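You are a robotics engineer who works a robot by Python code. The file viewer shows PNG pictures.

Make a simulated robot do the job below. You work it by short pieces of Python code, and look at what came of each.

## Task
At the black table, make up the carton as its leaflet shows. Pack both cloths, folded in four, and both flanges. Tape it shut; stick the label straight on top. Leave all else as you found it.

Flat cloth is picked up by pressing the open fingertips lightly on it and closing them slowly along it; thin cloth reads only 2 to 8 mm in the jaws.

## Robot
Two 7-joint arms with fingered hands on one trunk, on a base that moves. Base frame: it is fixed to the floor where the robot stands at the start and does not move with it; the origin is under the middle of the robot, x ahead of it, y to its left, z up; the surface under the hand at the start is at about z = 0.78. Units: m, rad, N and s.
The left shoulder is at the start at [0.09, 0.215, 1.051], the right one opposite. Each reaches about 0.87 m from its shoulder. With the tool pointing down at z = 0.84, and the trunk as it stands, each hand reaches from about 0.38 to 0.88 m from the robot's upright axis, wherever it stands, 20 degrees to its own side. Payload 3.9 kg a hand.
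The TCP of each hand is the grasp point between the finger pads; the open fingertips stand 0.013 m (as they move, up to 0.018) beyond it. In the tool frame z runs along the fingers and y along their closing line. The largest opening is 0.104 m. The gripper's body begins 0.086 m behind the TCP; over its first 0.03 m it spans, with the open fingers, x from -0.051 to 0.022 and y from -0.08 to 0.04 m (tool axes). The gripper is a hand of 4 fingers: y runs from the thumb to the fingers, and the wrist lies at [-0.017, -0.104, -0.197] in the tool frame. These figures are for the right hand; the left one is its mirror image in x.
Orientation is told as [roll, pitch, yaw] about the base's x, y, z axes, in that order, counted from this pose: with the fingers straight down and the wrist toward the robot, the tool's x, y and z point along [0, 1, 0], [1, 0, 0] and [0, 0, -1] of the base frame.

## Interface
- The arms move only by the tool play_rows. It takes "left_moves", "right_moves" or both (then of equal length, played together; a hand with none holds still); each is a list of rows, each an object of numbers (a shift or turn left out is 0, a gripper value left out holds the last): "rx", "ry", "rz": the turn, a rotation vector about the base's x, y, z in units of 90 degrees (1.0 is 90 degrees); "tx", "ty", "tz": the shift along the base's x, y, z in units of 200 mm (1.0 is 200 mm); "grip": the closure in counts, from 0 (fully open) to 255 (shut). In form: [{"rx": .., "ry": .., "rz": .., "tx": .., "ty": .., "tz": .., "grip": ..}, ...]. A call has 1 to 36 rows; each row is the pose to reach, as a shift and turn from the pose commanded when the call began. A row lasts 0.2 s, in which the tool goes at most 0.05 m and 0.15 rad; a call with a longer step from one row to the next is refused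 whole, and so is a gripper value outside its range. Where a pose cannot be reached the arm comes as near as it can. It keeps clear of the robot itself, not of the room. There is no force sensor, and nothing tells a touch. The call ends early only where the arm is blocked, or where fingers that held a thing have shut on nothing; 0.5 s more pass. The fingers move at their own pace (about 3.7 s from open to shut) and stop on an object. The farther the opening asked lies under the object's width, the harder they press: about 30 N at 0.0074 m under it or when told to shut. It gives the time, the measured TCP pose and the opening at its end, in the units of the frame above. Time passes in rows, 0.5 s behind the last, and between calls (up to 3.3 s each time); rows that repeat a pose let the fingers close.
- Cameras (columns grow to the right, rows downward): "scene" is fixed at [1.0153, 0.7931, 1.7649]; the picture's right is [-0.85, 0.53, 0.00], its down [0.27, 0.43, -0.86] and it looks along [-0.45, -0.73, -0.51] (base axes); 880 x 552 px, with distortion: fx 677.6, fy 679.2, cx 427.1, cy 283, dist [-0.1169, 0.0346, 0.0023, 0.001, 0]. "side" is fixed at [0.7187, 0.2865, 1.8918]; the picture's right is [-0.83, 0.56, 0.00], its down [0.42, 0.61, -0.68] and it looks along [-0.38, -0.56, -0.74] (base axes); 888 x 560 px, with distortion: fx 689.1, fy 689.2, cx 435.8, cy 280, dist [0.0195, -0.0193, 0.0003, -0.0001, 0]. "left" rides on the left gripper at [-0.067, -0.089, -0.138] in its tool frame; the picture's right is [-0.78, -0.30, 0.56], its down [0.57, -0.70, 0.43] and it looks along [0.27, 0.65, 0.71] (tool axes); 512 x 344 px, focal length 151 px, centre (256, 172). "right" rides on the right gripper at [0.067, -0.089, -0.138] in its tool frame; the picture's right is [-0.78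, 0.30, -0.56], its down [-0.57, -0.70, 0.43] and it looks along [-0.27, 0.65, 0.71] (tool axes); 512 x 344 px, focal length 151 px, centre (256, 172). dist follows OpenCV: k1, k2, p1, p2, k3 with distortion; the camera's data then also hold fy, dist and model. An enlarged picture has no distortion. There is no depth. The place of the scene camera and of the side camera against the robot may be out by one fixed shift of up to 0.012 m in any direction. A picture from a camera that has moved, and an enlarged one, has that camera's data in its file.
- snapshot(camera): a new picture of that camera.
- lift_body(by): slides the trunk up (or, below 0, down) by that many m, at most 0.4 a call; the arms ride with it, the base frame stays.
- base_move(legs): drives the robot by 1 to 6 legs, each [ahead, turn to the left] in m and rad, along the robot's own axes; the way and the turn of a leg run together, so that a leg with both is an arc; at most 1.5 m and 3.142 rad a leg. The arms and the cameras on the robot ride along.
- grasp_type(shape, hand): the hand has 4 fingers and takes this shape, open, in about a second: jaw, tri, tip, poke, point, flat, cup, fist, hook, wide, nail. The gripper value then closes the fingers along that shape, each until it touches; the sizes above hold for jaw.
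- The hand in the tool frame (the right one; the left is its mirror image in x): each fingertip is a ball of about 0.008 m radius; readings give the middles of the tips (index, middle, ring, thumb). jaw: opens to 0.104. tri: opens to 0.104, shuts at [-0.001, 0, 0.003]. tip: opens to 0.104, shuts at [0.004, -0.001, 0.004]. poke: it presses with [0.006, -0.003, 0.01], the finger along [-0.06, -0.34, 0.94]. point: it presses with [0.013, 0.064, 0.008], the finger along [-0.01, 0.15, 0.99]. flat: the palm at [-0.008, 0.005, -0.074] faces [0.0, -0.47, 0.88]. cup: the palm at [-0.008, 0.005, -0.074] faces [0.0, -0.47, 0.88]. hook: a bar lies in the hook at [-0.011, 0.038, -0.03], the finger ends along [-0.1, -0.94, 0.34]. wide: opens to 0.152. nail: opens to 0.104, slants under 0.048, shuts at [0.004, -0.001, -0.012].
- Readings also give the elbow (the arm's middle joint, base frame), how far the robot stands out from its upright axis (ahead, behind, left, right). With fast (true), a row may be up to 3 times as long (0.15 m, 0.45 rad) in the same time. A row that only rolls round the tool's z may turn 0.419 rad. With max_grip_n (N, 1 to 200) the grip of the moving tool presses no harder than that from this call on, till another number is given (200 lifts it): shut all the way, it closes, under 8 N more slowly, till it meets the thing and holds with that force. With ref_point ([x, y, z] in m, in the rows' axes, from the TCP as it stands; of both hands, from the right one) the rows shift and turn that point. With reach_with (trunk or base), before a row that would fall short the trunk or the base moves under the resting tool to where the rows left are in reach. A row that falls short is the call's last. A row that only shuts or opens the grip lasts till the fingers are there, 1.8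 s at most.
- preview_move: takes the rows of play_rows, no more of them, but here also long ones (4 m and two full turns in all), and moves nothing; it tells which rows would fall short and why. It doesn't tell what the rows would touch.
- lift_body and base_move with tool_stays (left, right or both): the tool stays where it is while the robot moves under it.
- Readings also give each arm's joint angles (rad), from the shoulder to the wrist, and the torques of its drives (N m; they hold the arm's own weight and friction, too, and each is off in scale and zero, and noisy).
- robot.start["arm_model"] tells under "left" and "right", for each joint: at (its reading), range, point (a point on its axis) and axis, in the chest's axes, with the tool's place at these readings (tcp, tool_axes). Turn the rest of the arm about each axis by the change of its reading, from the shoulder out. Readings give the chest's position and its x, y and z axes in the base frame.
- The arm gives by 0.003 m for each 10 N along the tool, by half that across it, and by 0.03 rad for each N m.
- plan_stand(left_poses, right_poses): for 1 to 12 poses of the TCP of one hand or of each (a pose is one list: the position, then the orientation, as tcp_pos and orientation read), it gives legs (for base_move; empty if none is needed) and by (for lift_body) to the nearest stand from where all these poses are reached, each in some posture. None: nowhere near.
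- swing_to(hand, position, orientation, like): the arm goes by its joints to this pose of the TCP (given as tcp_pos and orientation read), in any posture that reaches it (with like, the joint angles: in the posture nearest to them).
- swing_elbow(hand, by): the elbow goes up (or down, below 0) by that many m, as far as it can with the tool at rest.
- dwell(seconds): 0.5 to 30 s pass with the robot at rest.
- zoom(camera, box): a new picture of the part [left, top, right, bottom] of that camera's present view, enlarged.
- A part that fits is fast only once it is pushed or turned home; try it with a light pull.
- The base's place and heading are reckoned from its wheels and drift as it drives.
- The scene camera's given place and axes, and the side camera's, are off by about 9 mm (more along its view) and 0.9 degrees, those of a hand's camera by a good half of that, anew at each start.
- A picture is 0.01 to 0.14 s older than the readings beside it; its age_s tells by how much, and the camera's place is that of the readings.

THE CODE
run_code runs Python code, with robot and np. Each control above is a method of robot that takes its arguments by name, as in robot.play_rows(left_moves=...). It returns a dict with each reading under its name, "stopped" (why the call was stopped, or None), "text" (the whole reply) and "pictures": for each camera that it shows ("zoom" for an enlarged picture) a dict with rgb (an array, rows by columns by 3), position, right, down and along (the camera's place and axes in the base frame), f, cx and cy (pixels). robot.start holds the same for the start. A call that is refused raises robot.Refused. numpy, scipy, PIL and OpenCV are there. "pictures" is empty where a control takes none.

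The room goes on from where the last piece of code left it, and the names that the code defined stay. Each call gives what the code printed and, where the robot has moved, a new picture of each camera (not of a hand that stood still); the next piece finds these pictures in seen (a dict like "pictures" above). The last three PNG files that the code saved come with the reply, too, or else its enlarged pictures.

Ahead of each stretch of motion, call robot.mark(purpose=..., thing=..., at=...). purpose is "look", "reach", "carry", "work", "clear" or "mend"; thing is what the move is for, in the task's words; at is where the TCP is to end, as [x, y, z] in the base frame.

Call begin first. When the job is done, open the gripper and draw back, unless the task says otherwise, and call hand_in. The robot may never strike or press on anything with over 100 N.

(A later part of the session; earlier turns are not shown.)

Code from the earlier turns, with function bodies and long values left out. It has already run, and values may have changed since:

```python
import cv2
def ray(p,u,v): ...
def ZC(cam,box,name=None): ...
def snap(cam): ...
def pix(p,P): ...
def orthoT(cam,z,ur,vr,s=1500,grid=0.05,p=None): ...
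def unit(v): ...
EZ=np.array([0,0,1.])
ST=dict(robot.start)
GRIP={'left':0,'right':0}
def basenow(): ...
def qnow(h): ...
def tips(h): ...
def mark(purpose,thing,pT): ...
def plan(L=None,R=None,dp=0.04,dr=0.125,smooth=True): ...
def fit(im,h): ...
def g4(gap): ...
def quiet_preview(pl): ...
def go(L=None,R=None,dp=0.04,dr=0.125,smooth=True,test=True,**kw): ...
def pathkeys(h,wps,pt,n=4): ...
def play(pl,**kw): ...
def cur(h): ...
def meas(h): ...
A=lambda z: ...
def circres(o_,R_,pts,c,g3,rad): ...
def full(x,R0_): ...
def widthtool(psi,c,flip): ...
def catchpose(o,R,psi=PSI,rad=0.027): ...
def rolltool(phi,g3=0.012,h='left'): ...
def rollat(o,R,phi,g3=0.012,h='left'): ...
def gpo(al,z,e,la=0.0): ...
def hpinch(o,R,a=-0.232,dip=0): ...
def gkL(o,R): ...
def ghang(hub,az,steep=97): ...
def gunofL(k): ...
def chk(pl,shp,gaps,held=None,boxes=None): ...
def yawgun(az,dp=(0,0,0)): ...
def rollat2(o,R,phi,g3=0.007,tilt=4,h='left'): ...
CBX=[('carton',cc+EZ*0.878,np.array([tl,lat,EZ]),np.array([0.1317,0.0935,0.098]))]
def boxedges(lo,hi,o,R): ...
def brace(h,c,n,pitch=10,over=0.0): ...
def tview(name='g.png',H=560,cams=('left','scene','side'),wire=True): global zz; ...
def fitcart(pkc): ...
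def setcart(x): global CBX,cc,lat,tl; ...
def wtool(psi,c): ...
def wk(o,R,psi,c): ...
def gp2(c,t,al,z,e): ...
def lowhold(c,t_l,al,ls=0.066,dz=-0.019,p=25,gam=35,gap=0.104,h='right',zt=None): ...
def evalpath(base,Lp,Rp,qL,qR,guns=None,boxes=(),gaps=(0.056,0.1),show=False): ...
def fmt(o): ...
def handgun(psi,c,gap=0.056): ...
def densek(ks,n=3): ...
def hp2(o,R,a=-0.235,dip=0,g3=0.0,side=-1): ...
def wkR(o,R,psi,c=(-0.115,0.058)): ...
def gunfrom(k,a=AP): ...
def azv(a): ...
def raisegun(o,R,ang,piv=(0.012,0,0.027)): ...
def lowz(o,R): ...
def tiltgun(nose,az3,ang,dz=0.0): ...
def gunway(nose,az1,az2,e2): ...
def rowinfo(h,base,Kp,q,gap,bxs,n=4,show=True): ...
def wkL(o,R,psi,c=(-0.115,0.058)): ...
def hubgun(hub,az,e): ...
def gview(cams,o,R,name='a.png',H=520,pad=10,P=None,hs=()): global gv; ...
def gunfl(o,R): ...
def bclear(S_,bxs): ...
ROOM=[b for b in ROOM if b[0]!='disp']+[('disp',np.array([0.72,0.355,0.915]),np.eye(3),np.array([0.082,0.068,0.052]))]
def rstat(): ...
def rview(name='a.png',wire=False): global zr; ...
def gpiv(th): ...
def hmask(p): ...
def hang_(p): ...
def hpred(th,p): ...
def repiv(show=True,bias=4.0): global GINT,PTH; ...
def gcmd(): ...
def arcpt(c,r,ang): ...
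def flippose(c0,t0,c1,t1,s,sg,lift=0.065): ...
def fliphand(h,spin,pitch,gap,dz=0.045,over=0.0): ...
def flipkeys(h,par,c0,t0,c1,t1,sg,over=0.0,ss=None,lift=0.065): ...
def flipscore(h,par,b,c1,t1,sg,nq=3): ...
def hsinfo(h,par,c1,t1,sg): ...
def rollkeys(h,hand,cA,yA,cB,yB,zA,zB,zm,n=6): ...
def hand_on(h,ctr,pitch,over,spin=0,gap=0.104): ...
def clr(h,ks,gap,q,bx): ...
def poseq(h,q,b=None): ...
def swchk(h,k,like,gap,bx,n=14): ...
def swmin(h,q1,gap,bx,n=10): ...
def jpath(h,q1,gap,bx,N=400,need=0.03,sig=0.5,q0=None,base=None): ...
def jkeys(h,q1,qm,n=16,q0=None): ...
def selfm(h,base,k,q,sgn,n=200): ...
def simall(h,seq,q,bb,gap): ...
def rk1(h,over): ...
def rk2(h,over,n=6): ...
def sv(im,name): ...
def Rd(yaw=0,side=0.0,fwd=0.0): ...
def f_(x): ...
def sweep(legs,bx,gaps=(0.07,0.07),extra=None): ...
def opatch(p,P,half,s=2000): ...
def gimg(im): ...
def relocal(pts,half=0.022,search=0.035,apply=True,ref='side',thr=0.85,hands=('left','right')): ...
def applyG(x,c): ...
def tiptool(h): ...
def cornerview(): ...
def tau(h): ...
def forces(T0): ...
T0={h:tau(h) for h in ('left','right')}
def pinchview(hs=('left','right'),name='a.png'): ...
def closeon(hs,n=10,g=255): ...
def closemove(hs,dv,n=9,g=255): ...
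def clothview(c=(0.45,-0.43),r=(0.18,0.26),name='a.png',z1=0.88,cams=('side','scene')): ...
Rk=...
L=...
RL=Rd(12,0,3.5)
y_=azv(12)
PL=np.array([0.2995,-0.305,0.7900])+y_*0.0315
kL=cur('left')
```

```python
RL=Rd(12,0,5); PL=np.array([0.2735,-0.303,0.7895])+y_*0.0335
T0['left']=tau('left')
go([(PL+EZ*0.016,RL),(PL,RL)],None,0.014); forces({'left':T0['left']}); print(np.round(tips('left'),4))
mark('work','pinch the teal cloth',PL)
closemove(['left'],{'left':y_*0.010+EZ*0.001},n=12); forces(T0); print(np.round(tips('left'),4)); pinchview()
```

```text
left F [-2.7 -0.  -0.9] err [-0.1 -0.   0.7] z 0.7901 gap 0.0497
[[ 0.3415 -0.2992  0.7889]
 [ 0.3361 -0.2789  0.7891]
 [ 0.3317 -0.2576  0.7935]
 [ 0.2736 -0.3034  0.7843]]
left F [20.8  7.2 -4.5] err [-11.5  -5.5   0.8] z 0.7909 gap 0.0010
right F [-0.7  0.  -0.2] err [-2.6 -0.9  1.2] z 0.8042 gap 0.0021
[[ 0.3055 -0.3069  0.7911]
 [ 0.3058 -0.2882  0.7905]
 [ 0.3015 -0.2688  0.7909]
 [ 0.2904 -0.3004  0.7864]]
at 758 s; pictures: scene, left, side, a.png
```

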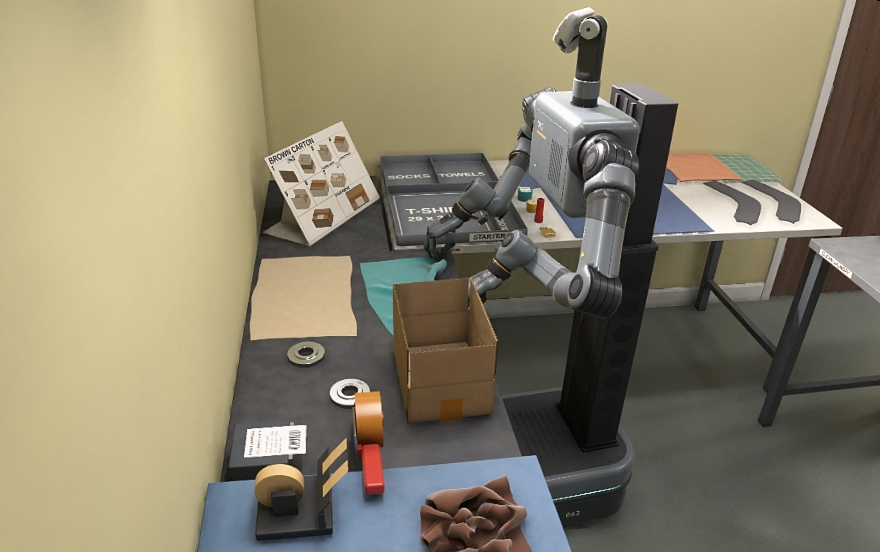

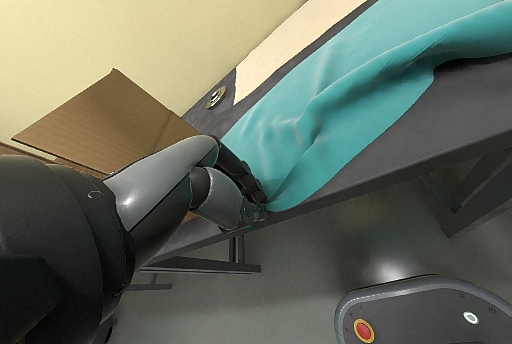

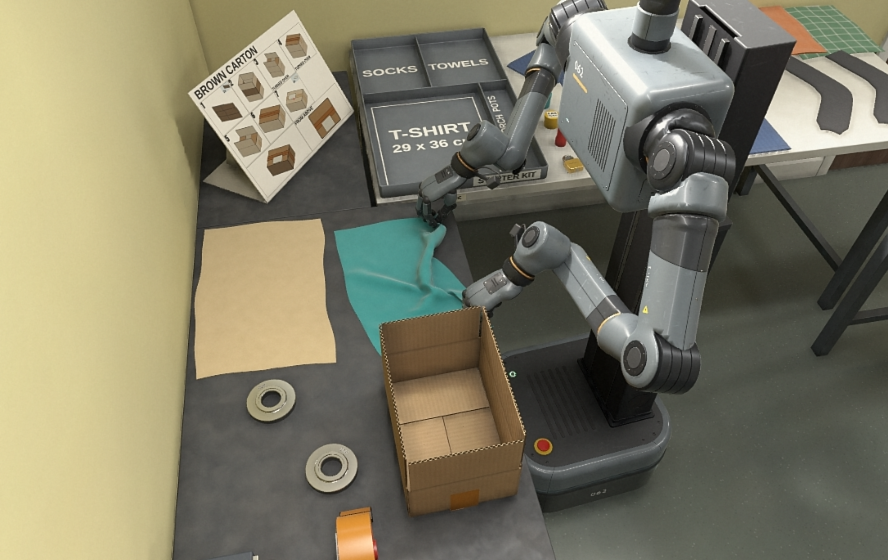

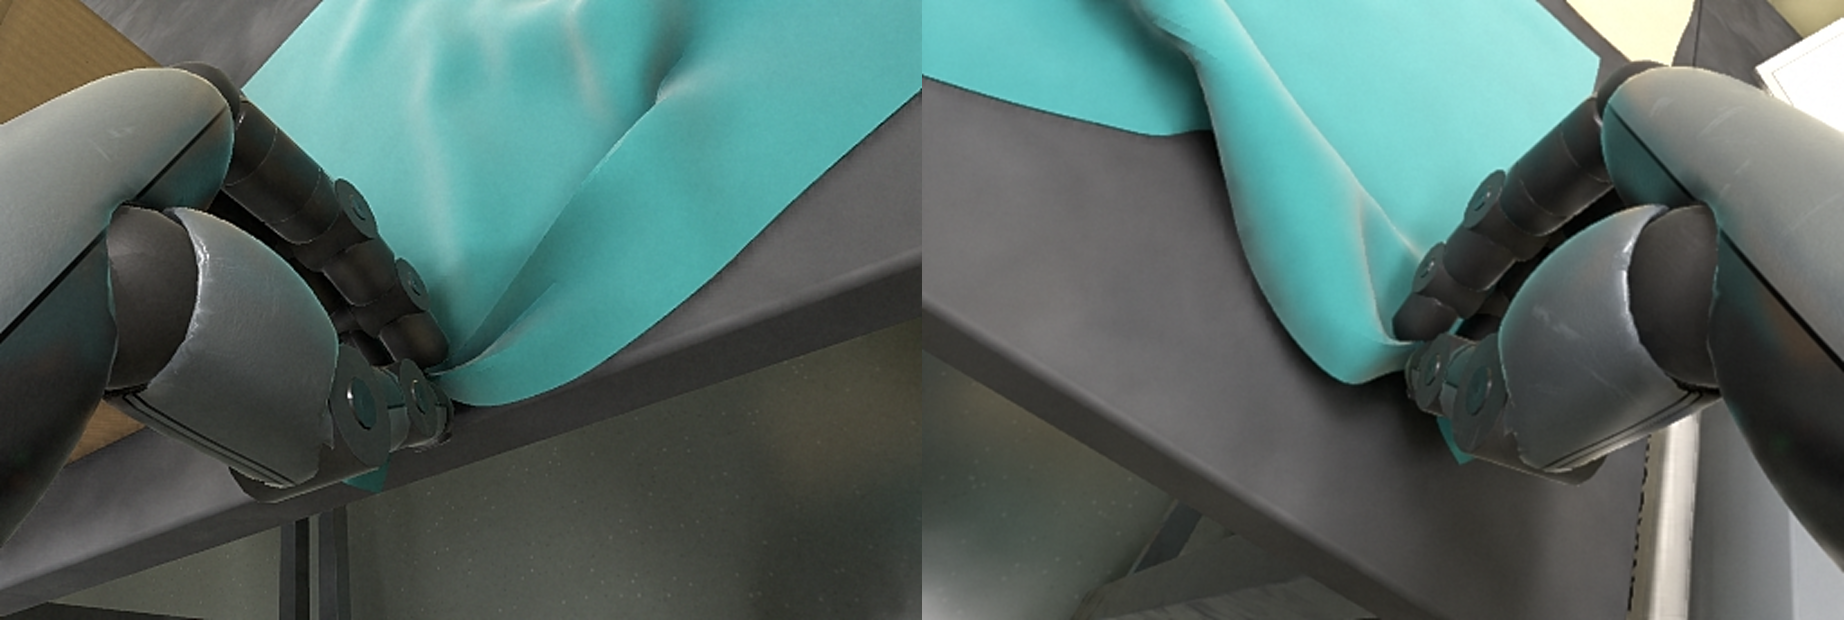

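```python
kL=cur('left'); m=meas('left')[0]
L=[(m+[-0.001,0,0.002],kL[1]),(m+[0,0,0.02],kL[1]),(np.array([0.335,-0.29,0.86]),Rd(6,0,3))]
kR=cur('right'); Rk=[kR,(kR[0]+[0,0,0.01],kR[1]),(np.array([0.345,-0.598,0.86]),Rd(2,0,2))]
mark('work','fold the teal cloth',Rk[-1][0])
try: go(L,Rk,0.012)
except RuntimeError as e: print(e)
print(ST['left_finger_gap'],ST['right_finger_gap']); pinchview()
```

```text
0.0 0.0021
at 761 s; pictures: scene, right, left, side, a.png
```

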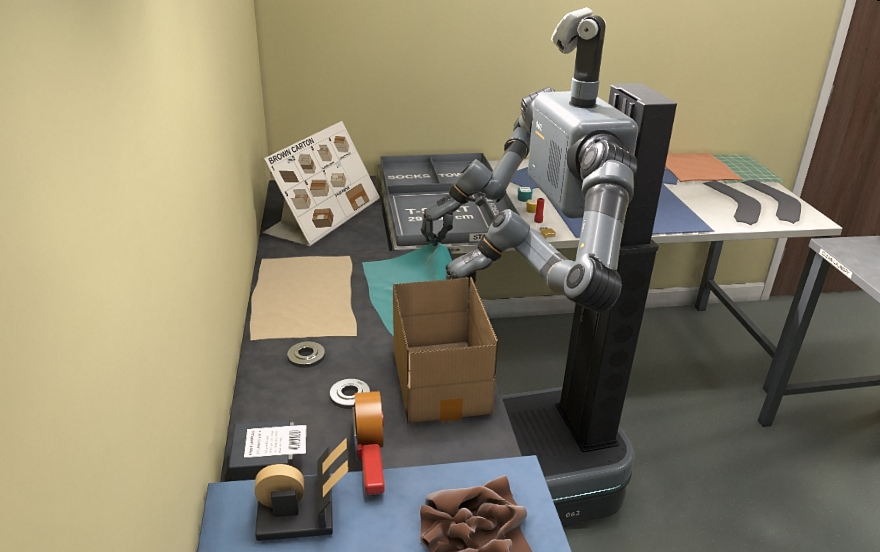

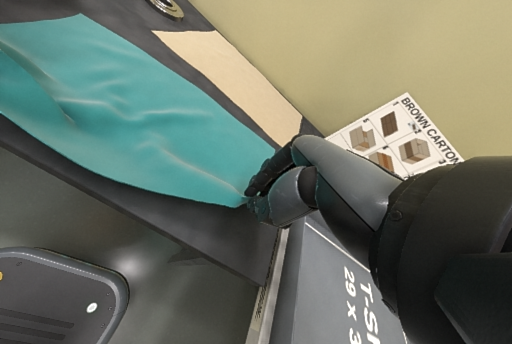

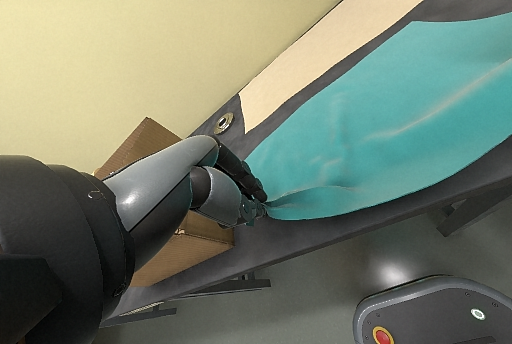

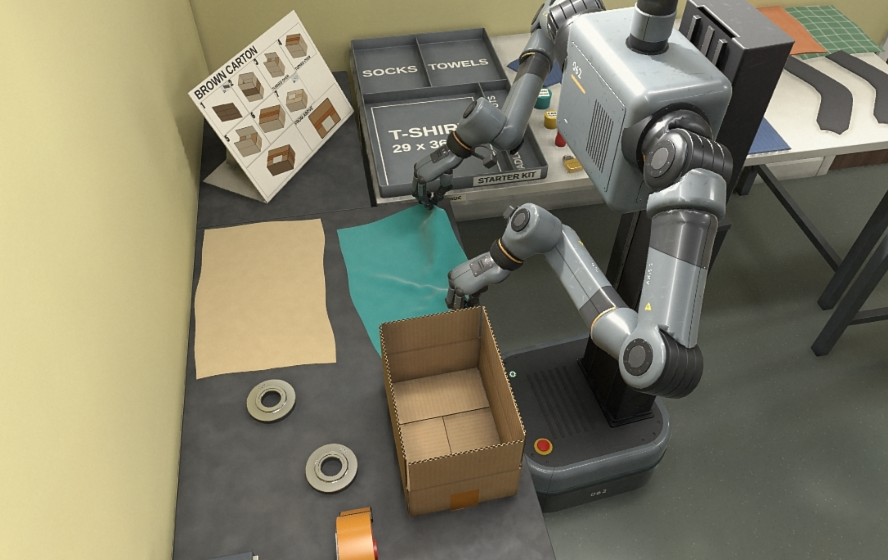

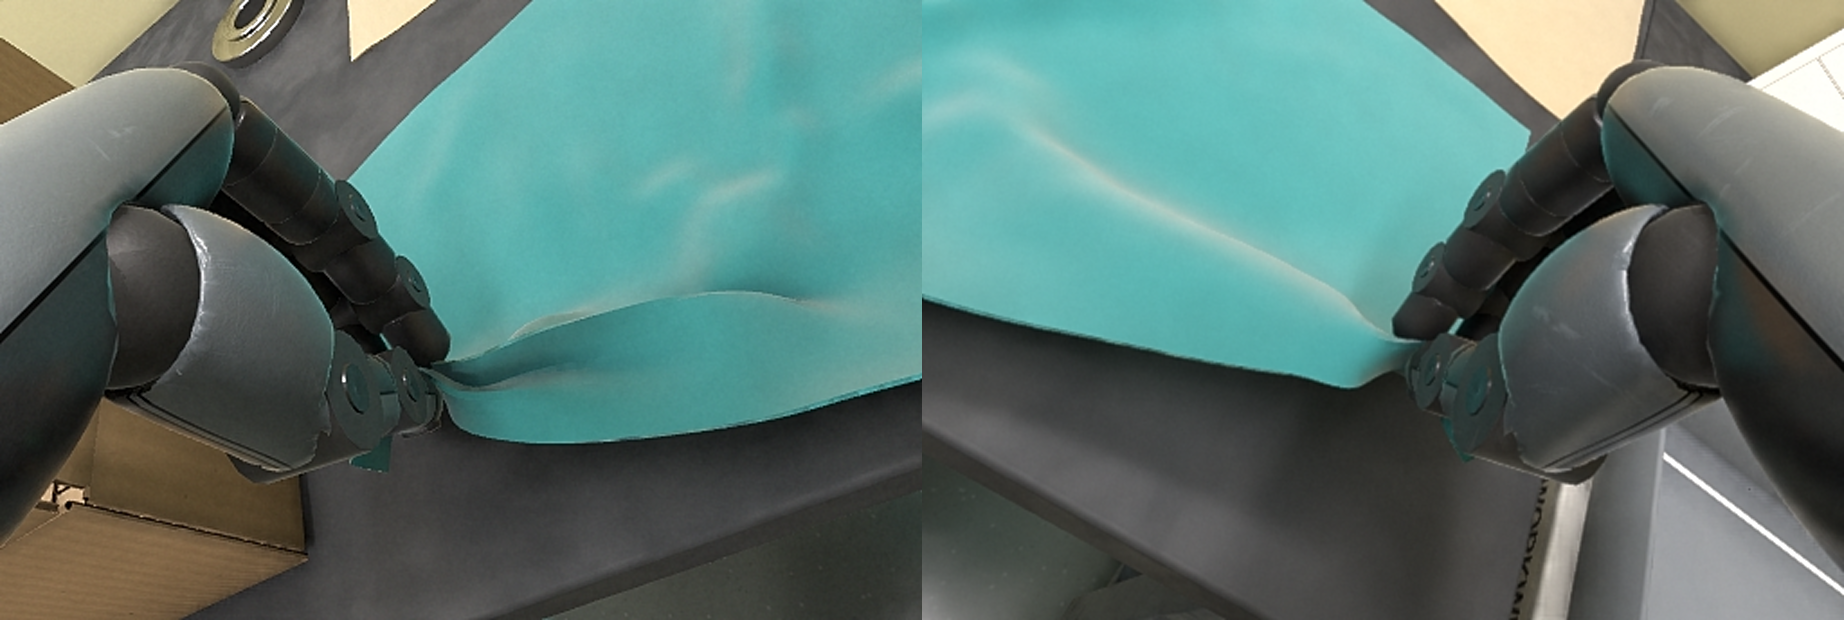

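```python
def pair(u,z,fwd,vl=-0.277,vr=-0.600,du=0.0,side=0):
    return (np.array([u,vl,z]),Rd(0,side,fwd)),(np.array([u+du,vr,z]),Rd(0,0,fwd))
def gopair(seq,dp=0.025,chk_=True,**kw):
    L=pathkeys('left',[s[0] for s in seq],np.zeros(3)); Rk=pathkeys('right',[s[1] for s in seq],np.zeros(3)); pl=plan(L,Rk,dp)
    if chk_:
        for h in pl: clr(h,pl[h],0.005,qnow(h),ROOM+CBX)
    t=quiet_preview(pl)
    if not t.startswith('every'): print(t[:300]); return False
    play(pl,**kw); print('gaps',ST['left_finger_gap'],ST['right_finger_gap'],'trunk %.3f'%basenow()[3]); return True
gopair([pair(0.42,0.93,6,-0.283),pair(0.50,1.005,12,-0.279),pair(0.545,1.05,15)])
clothview((0.5,-0.44),(0.15,0.25),z1=1.06)
```

```text
left ik 0.000 m 0.10 [(53, 'carton', 'f2', 2), (76, 'table', 'th', 0), (299, 'wall', 'f1', 12)] [ 0.5  1.  -1.4  2.4 -0.1 -1.5  1.7] [ 0.8  1.  -1.   2.2  0.4 -1.4  1.3]
right ik 0.000 m 0.05 [(66, 'white', 'f2', 0), (75, 'table', 'f1', 0), (107, 'leaf', 'f2', 5)] [-0.7 -0.  -0.4  2.5 -0.2 -1.2  0.1] [ 0.2  0.2 -0.1  2.3 -0.  -1.6  0.3]
gaps 0.0 0.0021 trunk 1.237
at 770 s; pictures: scene, right, left, side, a.png
```

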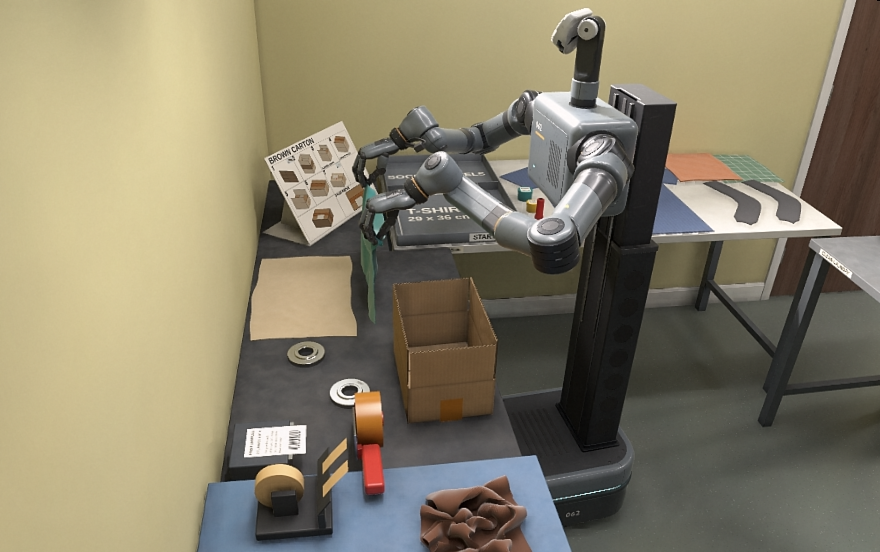

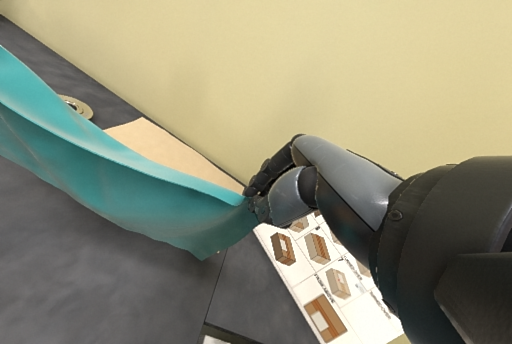

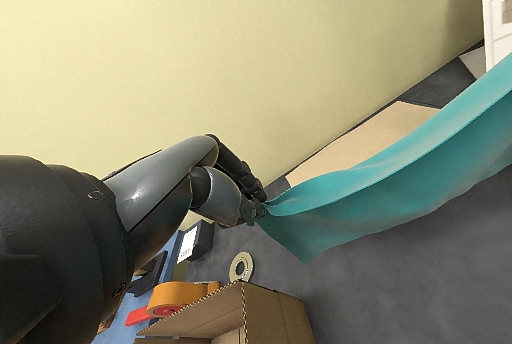

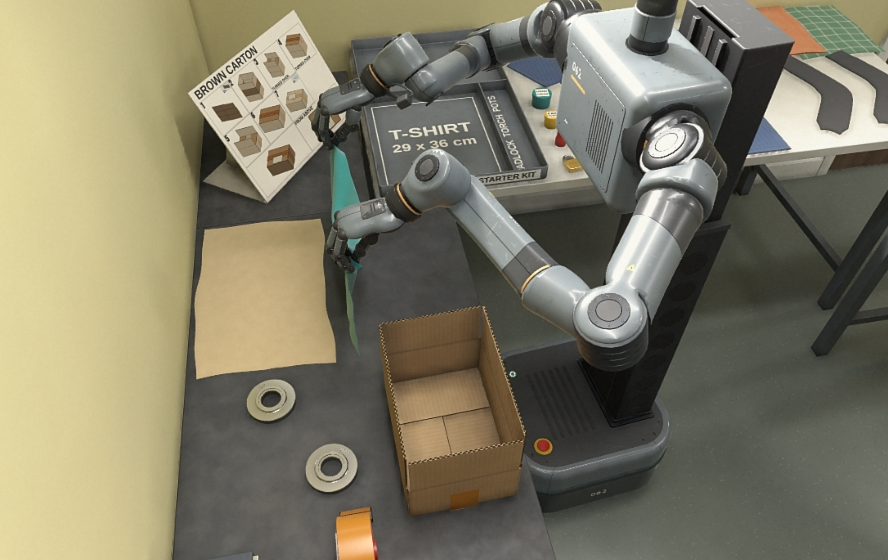

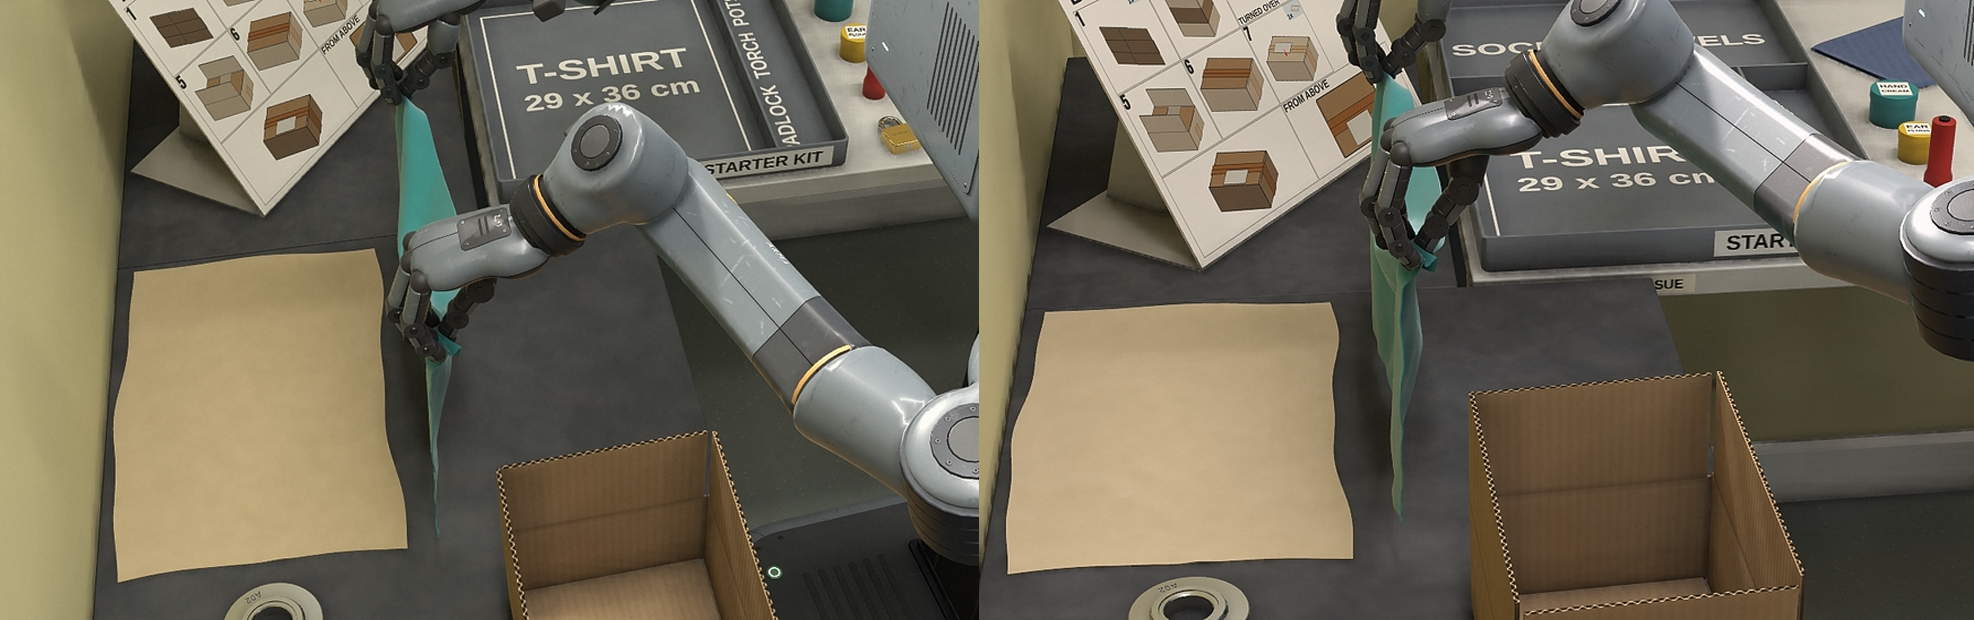

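```python
def onu(p,u,v,U):
    o,d=ray(p,u,v); return o+d*(U-o[0])/d[0]
def tri(obs):
    Am=np.zeros((3,3)); b_=np.zeros(3)
    for p,u,v in obs:
        o,d=ray(p,u,v); d=unit(d); M=np.eye(3)-np.outer(d,d); Am+=M; b_+=M@o
    return np.linalg.solve(Am,b_)
pL,pR,pS,pC=snap('left'),snap('right'),snap('side'),snap('scene')
print(tri([(pL,306,264),(pS,359,353),(pC,374,322)]), onu(pR,204,260,0.55))
def planeview(p,U,vr,zr,s=1800,grid=0.02):
    vs=np.arange(vr[1],vr[0],-1/s); zs=np.arange(zr[1],zr[0],-1/s); V,Z_=np.meshgrid(vs,zs); u,v=pix(p,np.stack([np.full_like(V,U),V,Z_],-1))
    o=np.ascontiguousarray(cv2.remap(np.asarray(p['rgb']).astype('uint8'),u.astype('float32'),v.astype('float32'),cv2.INTER_CUBIC))
    for g in np.arange(np.ceil(zr[0]/0.05)*0.05,zr[1],0.05): r=int((zr[1]-g)*s); cv2.line(o,(0,r),(o.shape[1],r),(255,255,0),1); cv2.putText(o,'%.2f'%g,(2,r-2),0,0.4,(255,0,0),1)
    for g in np.arange(np.ceil(vr[0]/0.05)*0.05,vr[1],0.05): c=int((vr[1]-g)*s); cv2.line(o,(c,0),(c,o.shape[0]),(255,255,0),1); cv2.putText(o,'%.2f'%g,(c+2,12),0,0.4,(255,0,0),1)
    return o
sv(np.hstack([planeview(p_,0.548,(-0.68,-0.2),(0.76,1.08)) for p_ in (pL,pR)]),'a.png')
```

```text
[ 0.5537 -0.237   0.83  ] [ 0.55   -0.6321  0.8335]
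at 771 s; pictures: a.png
```

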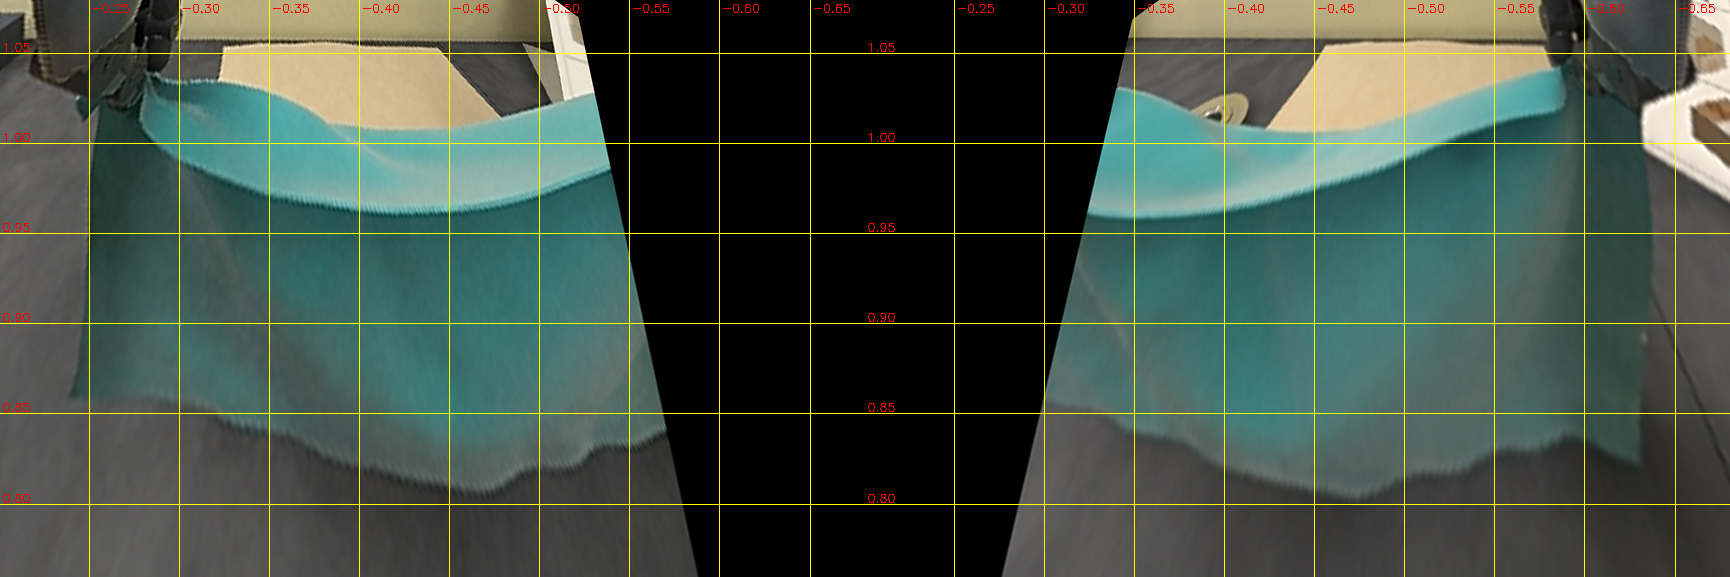

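```python
VL,VR=-0.276,-0.606
mark('work','fold the teal cloth',np.array([0.585,VR,0.872]))
ok=gopair([pair(0.49,1.05,8,VL,VR),pair(0.435,1.04,0,VL,VR)],0.02)
if ok:
    gopair([pair(0.445,1.012,0,VL,VR),pair(0.475,0.98,2,VL,VR),pair(0.53,0.928,4,VL,VR),pair(0.585,0.876,5,VL,VR)],0.016)
    sv(np.hstack([orthoT(c_,0.782,(0.34,0.66),(-0.68,-0.18),1900,0.02,p=snap(c_)) for c_ in ('left','right')]),'a.png'); sv(orthoT('side',0.782,(0.34,0.66),(-0.68,-0.18),1900,0.02),'b.png')
```

```text
left ik 0.000 m 0.05 [(80, 'carton', 'f2', 6), (248, 'table', 'f1', 6), (306, 'blue', 'arm', 6)] [ 0.9  1.  -1.1  2.2  0.4 -1.3  1.4] [ 0.6  0.9 -0.8  2.5  0.6 -1.7  1.2]
right ik 0.000 m 0.05 [(82, 'white', 'arm', 4), (114, 'leaf', 'f2', 5), (188, 'table', 'arm', 5)] [ 0.2  1.  -0.3  2.4  0.4 -1.4  1. ] [ 0.1 -0.1 -0.1  2.5 -0.2 -2.   0. ]
gaps 0.0 0.0021 trunk 1.237
left ik 0.000 m 0.05 [(30, 'carton', 'arm', 15), (84, 'table', 'th', 15), (251, 'wall', 'f1', 15)] [ 0.7  1.  -0.8  2.5  0.6 -1.7  1.3] [ 0.7  0.7 -1.1  1.8  0.3 -1.1  1.2]
right ik 0.000 m 0.05 [(78, 'white', 'arm', 10), (84, 'table', 'th', 15), (86, 'leaf', 'arm', 15)] [ 0.1 -0.1 -0.1  2.5 -0.2 -1.9  0.1] [ 0.1  0.2 -0.2  1.8  0.  -1.2  0.3]
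gaps 0.0 0.0021 trunk 1.238
at 780 s; pictures: scene, right, left, side, a.png, b.png
```

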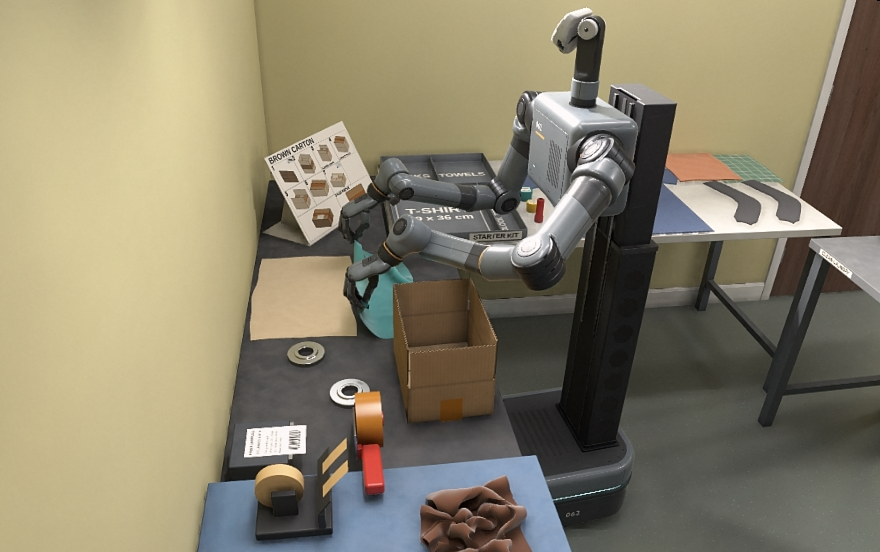

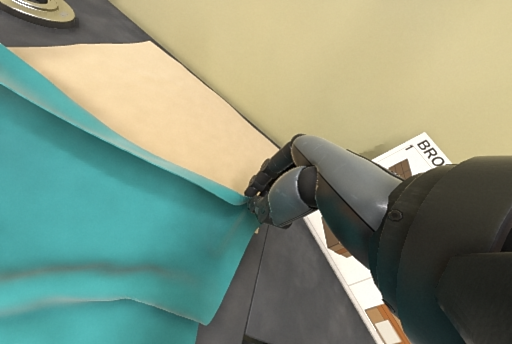

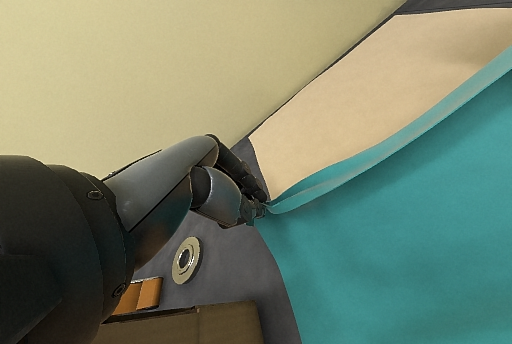

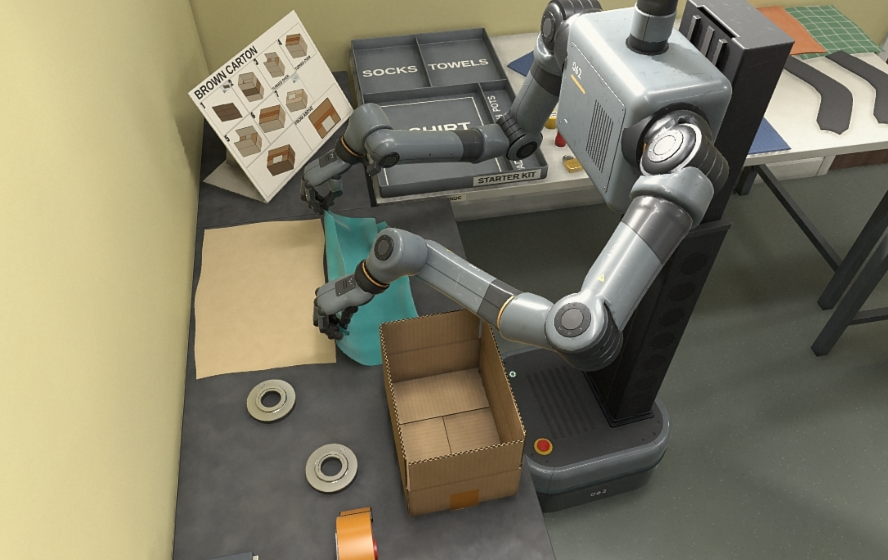

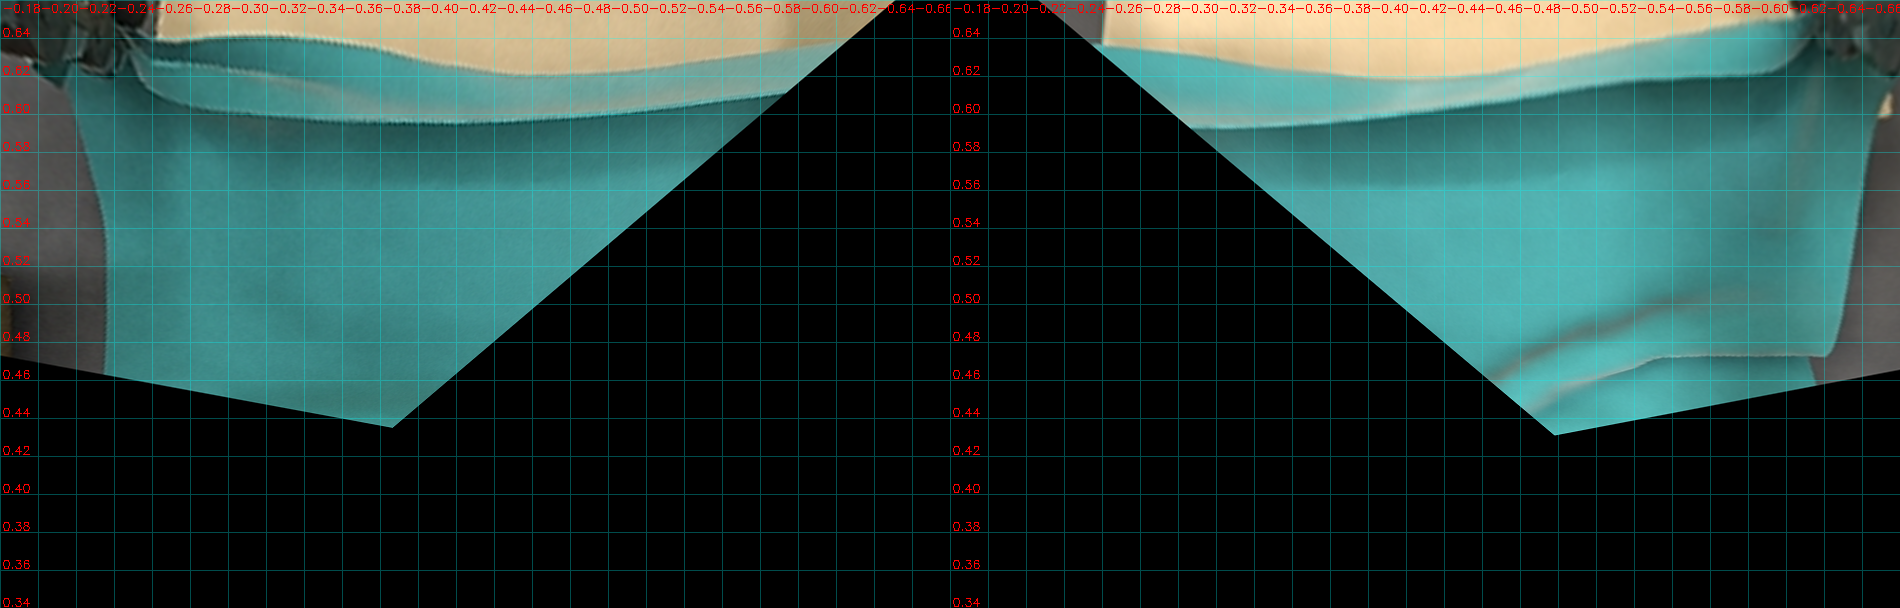

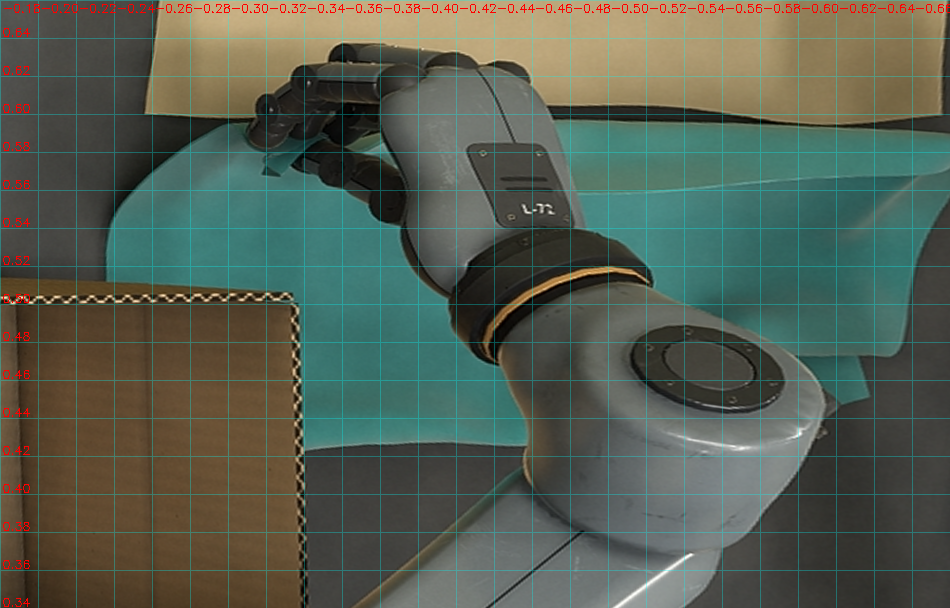

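```python
gopair([((np.array([0.595,VL-0.003,0.895]),Rd(0,0,5)),(np.array([0.635,VR,0.915]),Rd(0,0,8)))],0.015)
def ort(c_,ur=(0.36,0.66),vr=(-0.68,-0.18),s=1900,z=0.782): return orthoT(c_,z,ur,vr,s,0.02,p=snap(c_) if c_ in('left','right') else None)
sv(np.hstack([ort('side'),ort('scene')]),'a.png')
```

```text
left ik 0.000 m 0.75 [(39, 'carton', 'arm', 0), (86, 'table', 'th', 0), (241, 'wall', 'f1', 5)] [ 0.8  0.8 -1.2  1.8  0.3 -1.1  1.3] [ 0.9  0.8 -1.2  1.8  0.4 -1.1  1.3]
right ik 0.000 m 0.63 [(84, 'white', 'arm', 0), (87, 'leaf', 'arm', 0), (88, 'table', 'th', 0)] [ 0.1  0.2 -0.2  1.8  0.  -1.2  0.4] [ 0.3  0.3 -0.2  1.7  0.1 -1.2  0.4]
gaps 0.0 0.0021 trunk 1.237
at 784 s; pictures: scene, right, left, side, a.png
```

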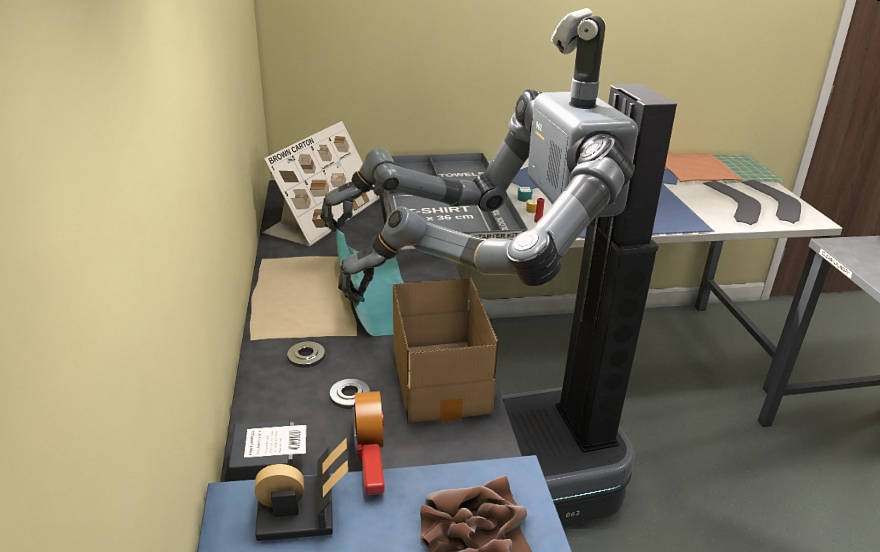

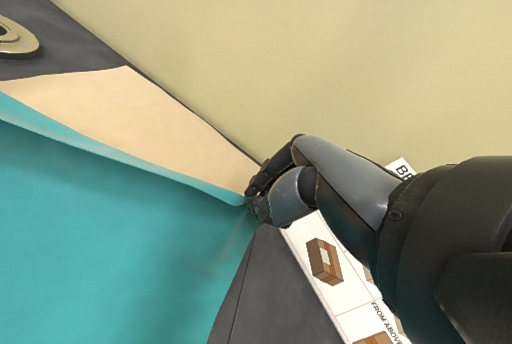

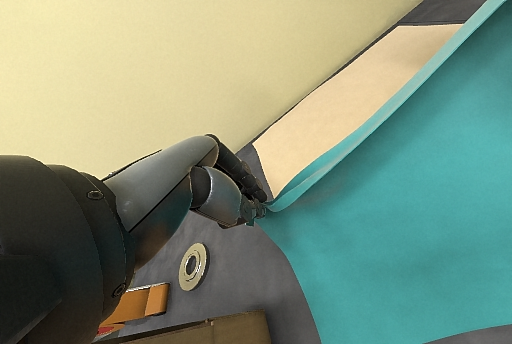

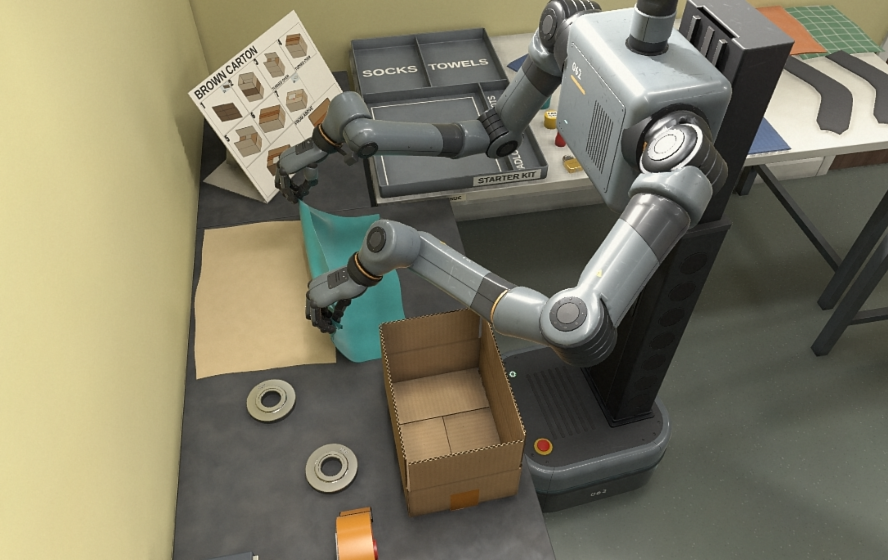

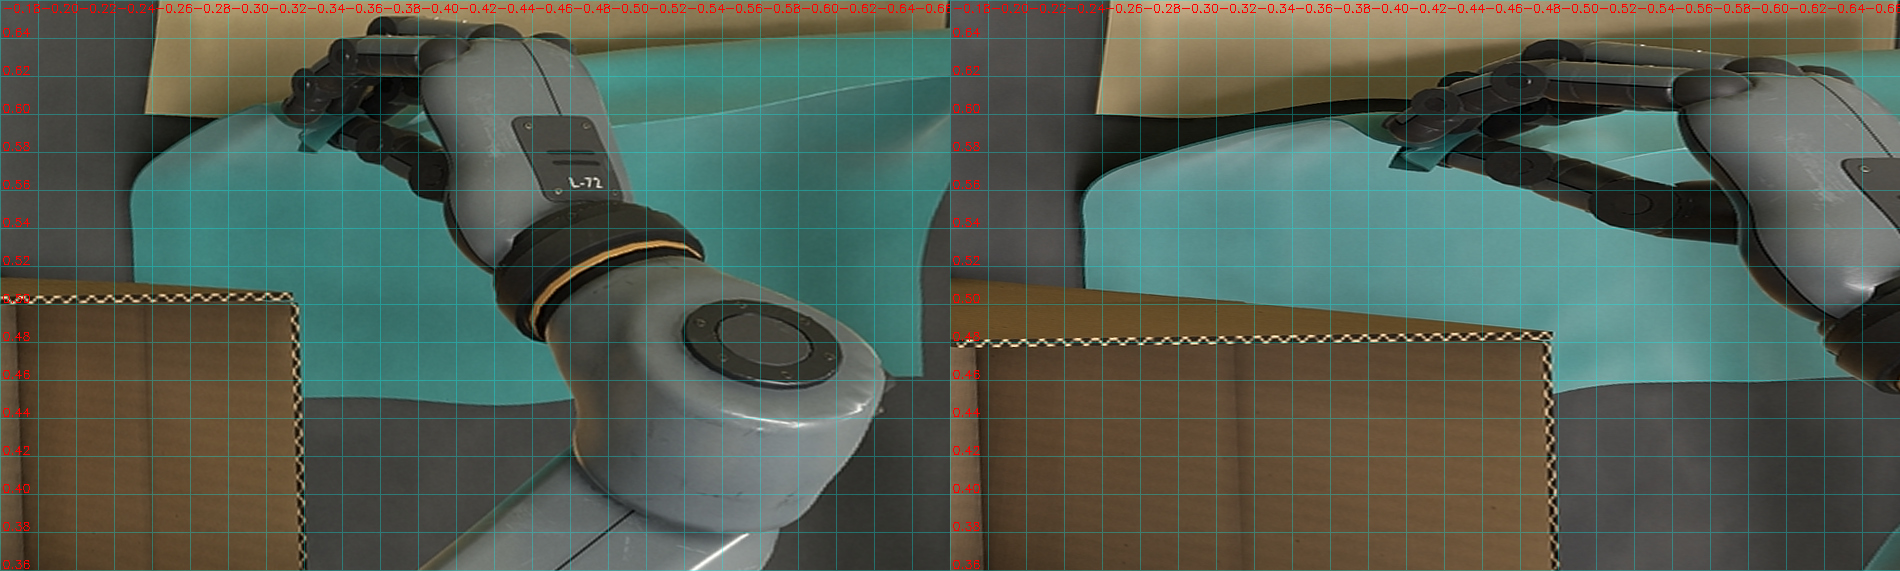

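```python
VL,VR=-0.286,-0.618
gopair([pair(0.607,0.878,6,-0.282,-0.612,0.014),pair(0.585,0.865,6,VL,VR,0.012),pair(0.545,0.848,8,VL,VR,0.012),pair(0.512,0.822,10,VL,VR,0.012,-4),pair(0.498,0.803,12,VL,VR,0.012,-4)],0.014)
sv(np.hstack([ort('side'),ort('scene')]),'a.png')
```

```text
left ik 0.000 m 0.65 [(-5, 'carton', 'arm', 9), (10, 'table', 'th', 13), (230, 'wall', 'f1', 2)] [ 0.9  0.8 -1.2  1.7  0.4 -1.1  1.3] [ 0.6  0.8 -1.3  1.8 -0.2 -1.1  1.5]
right ik 0.000 m 0.57 [(10, 'table', 'th', 13), (60, 'white', 'th', 13), (72, 'leaf', 'arm', 5)] [ 0.3  0.2 -0.1  1.7  0.  -1.2  0.4] [-0.2  0.3 -0.3  1.9 -0.2 -0.8  0.5]
STOPPED: stopped in row 12 (left hand): the arm was blocked; the commanded pose is now the measured one
NOTE ['stopped in row 12 (left hand): the arm was blocked; the commanded pose is now the measured one']
!! play ended ['left', 'right']
Traceback (most recent call last):
  File "code446", line 2, in <module>
    gopair([pair(0.607,0.878,6,-0.282,-0.612,0.014),pair(0.585,0.865,6,VL,VR,0.012),pair(0.545,0.848,8,VL,VR,0.012),pair(0.512,0.822,10,VL,VR,0.012,-4),pair(0.498,0.803,12,VL,VR,0.012,-4)],0.014)
    ~~~~~~^^^^^^^^^^^^^^^^^^^^^^^^^^^^^^^^^^^^^^^^^^^^^^^^^^^^^^^^^^^^^^^^^^^^^^^^^^^^^^^^^^^^^^^^^^^^^^^^^^^^^^^^^^^^^^^^^^^^^^^^^^^^^^^^^^^^^^^^^^^^^^^^^^^^^^^^^^^^^^^^^^^^^^^^^^^^^^^^^^^^^^^^^
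  File "code442", line 9, in gopair
    play(pl,**kw); print('gaps',ST['left_finger_gap'],ST['right_finger_gap'],'trunk %.3f'%basenow()[3]); return True
    ~~~~^^^^^^^^^
  File "code108", line 10, in play
    def play(pl,**kw): guard(); return _play(pl,**kw)
                                       ~~~~~^^^^^^^^^
  File "code169", line 40, in _play
    raise RuntimeError('move not completed')
RuntimeError: move not completed
at 788 s; pictures: scene, right, left, side
```

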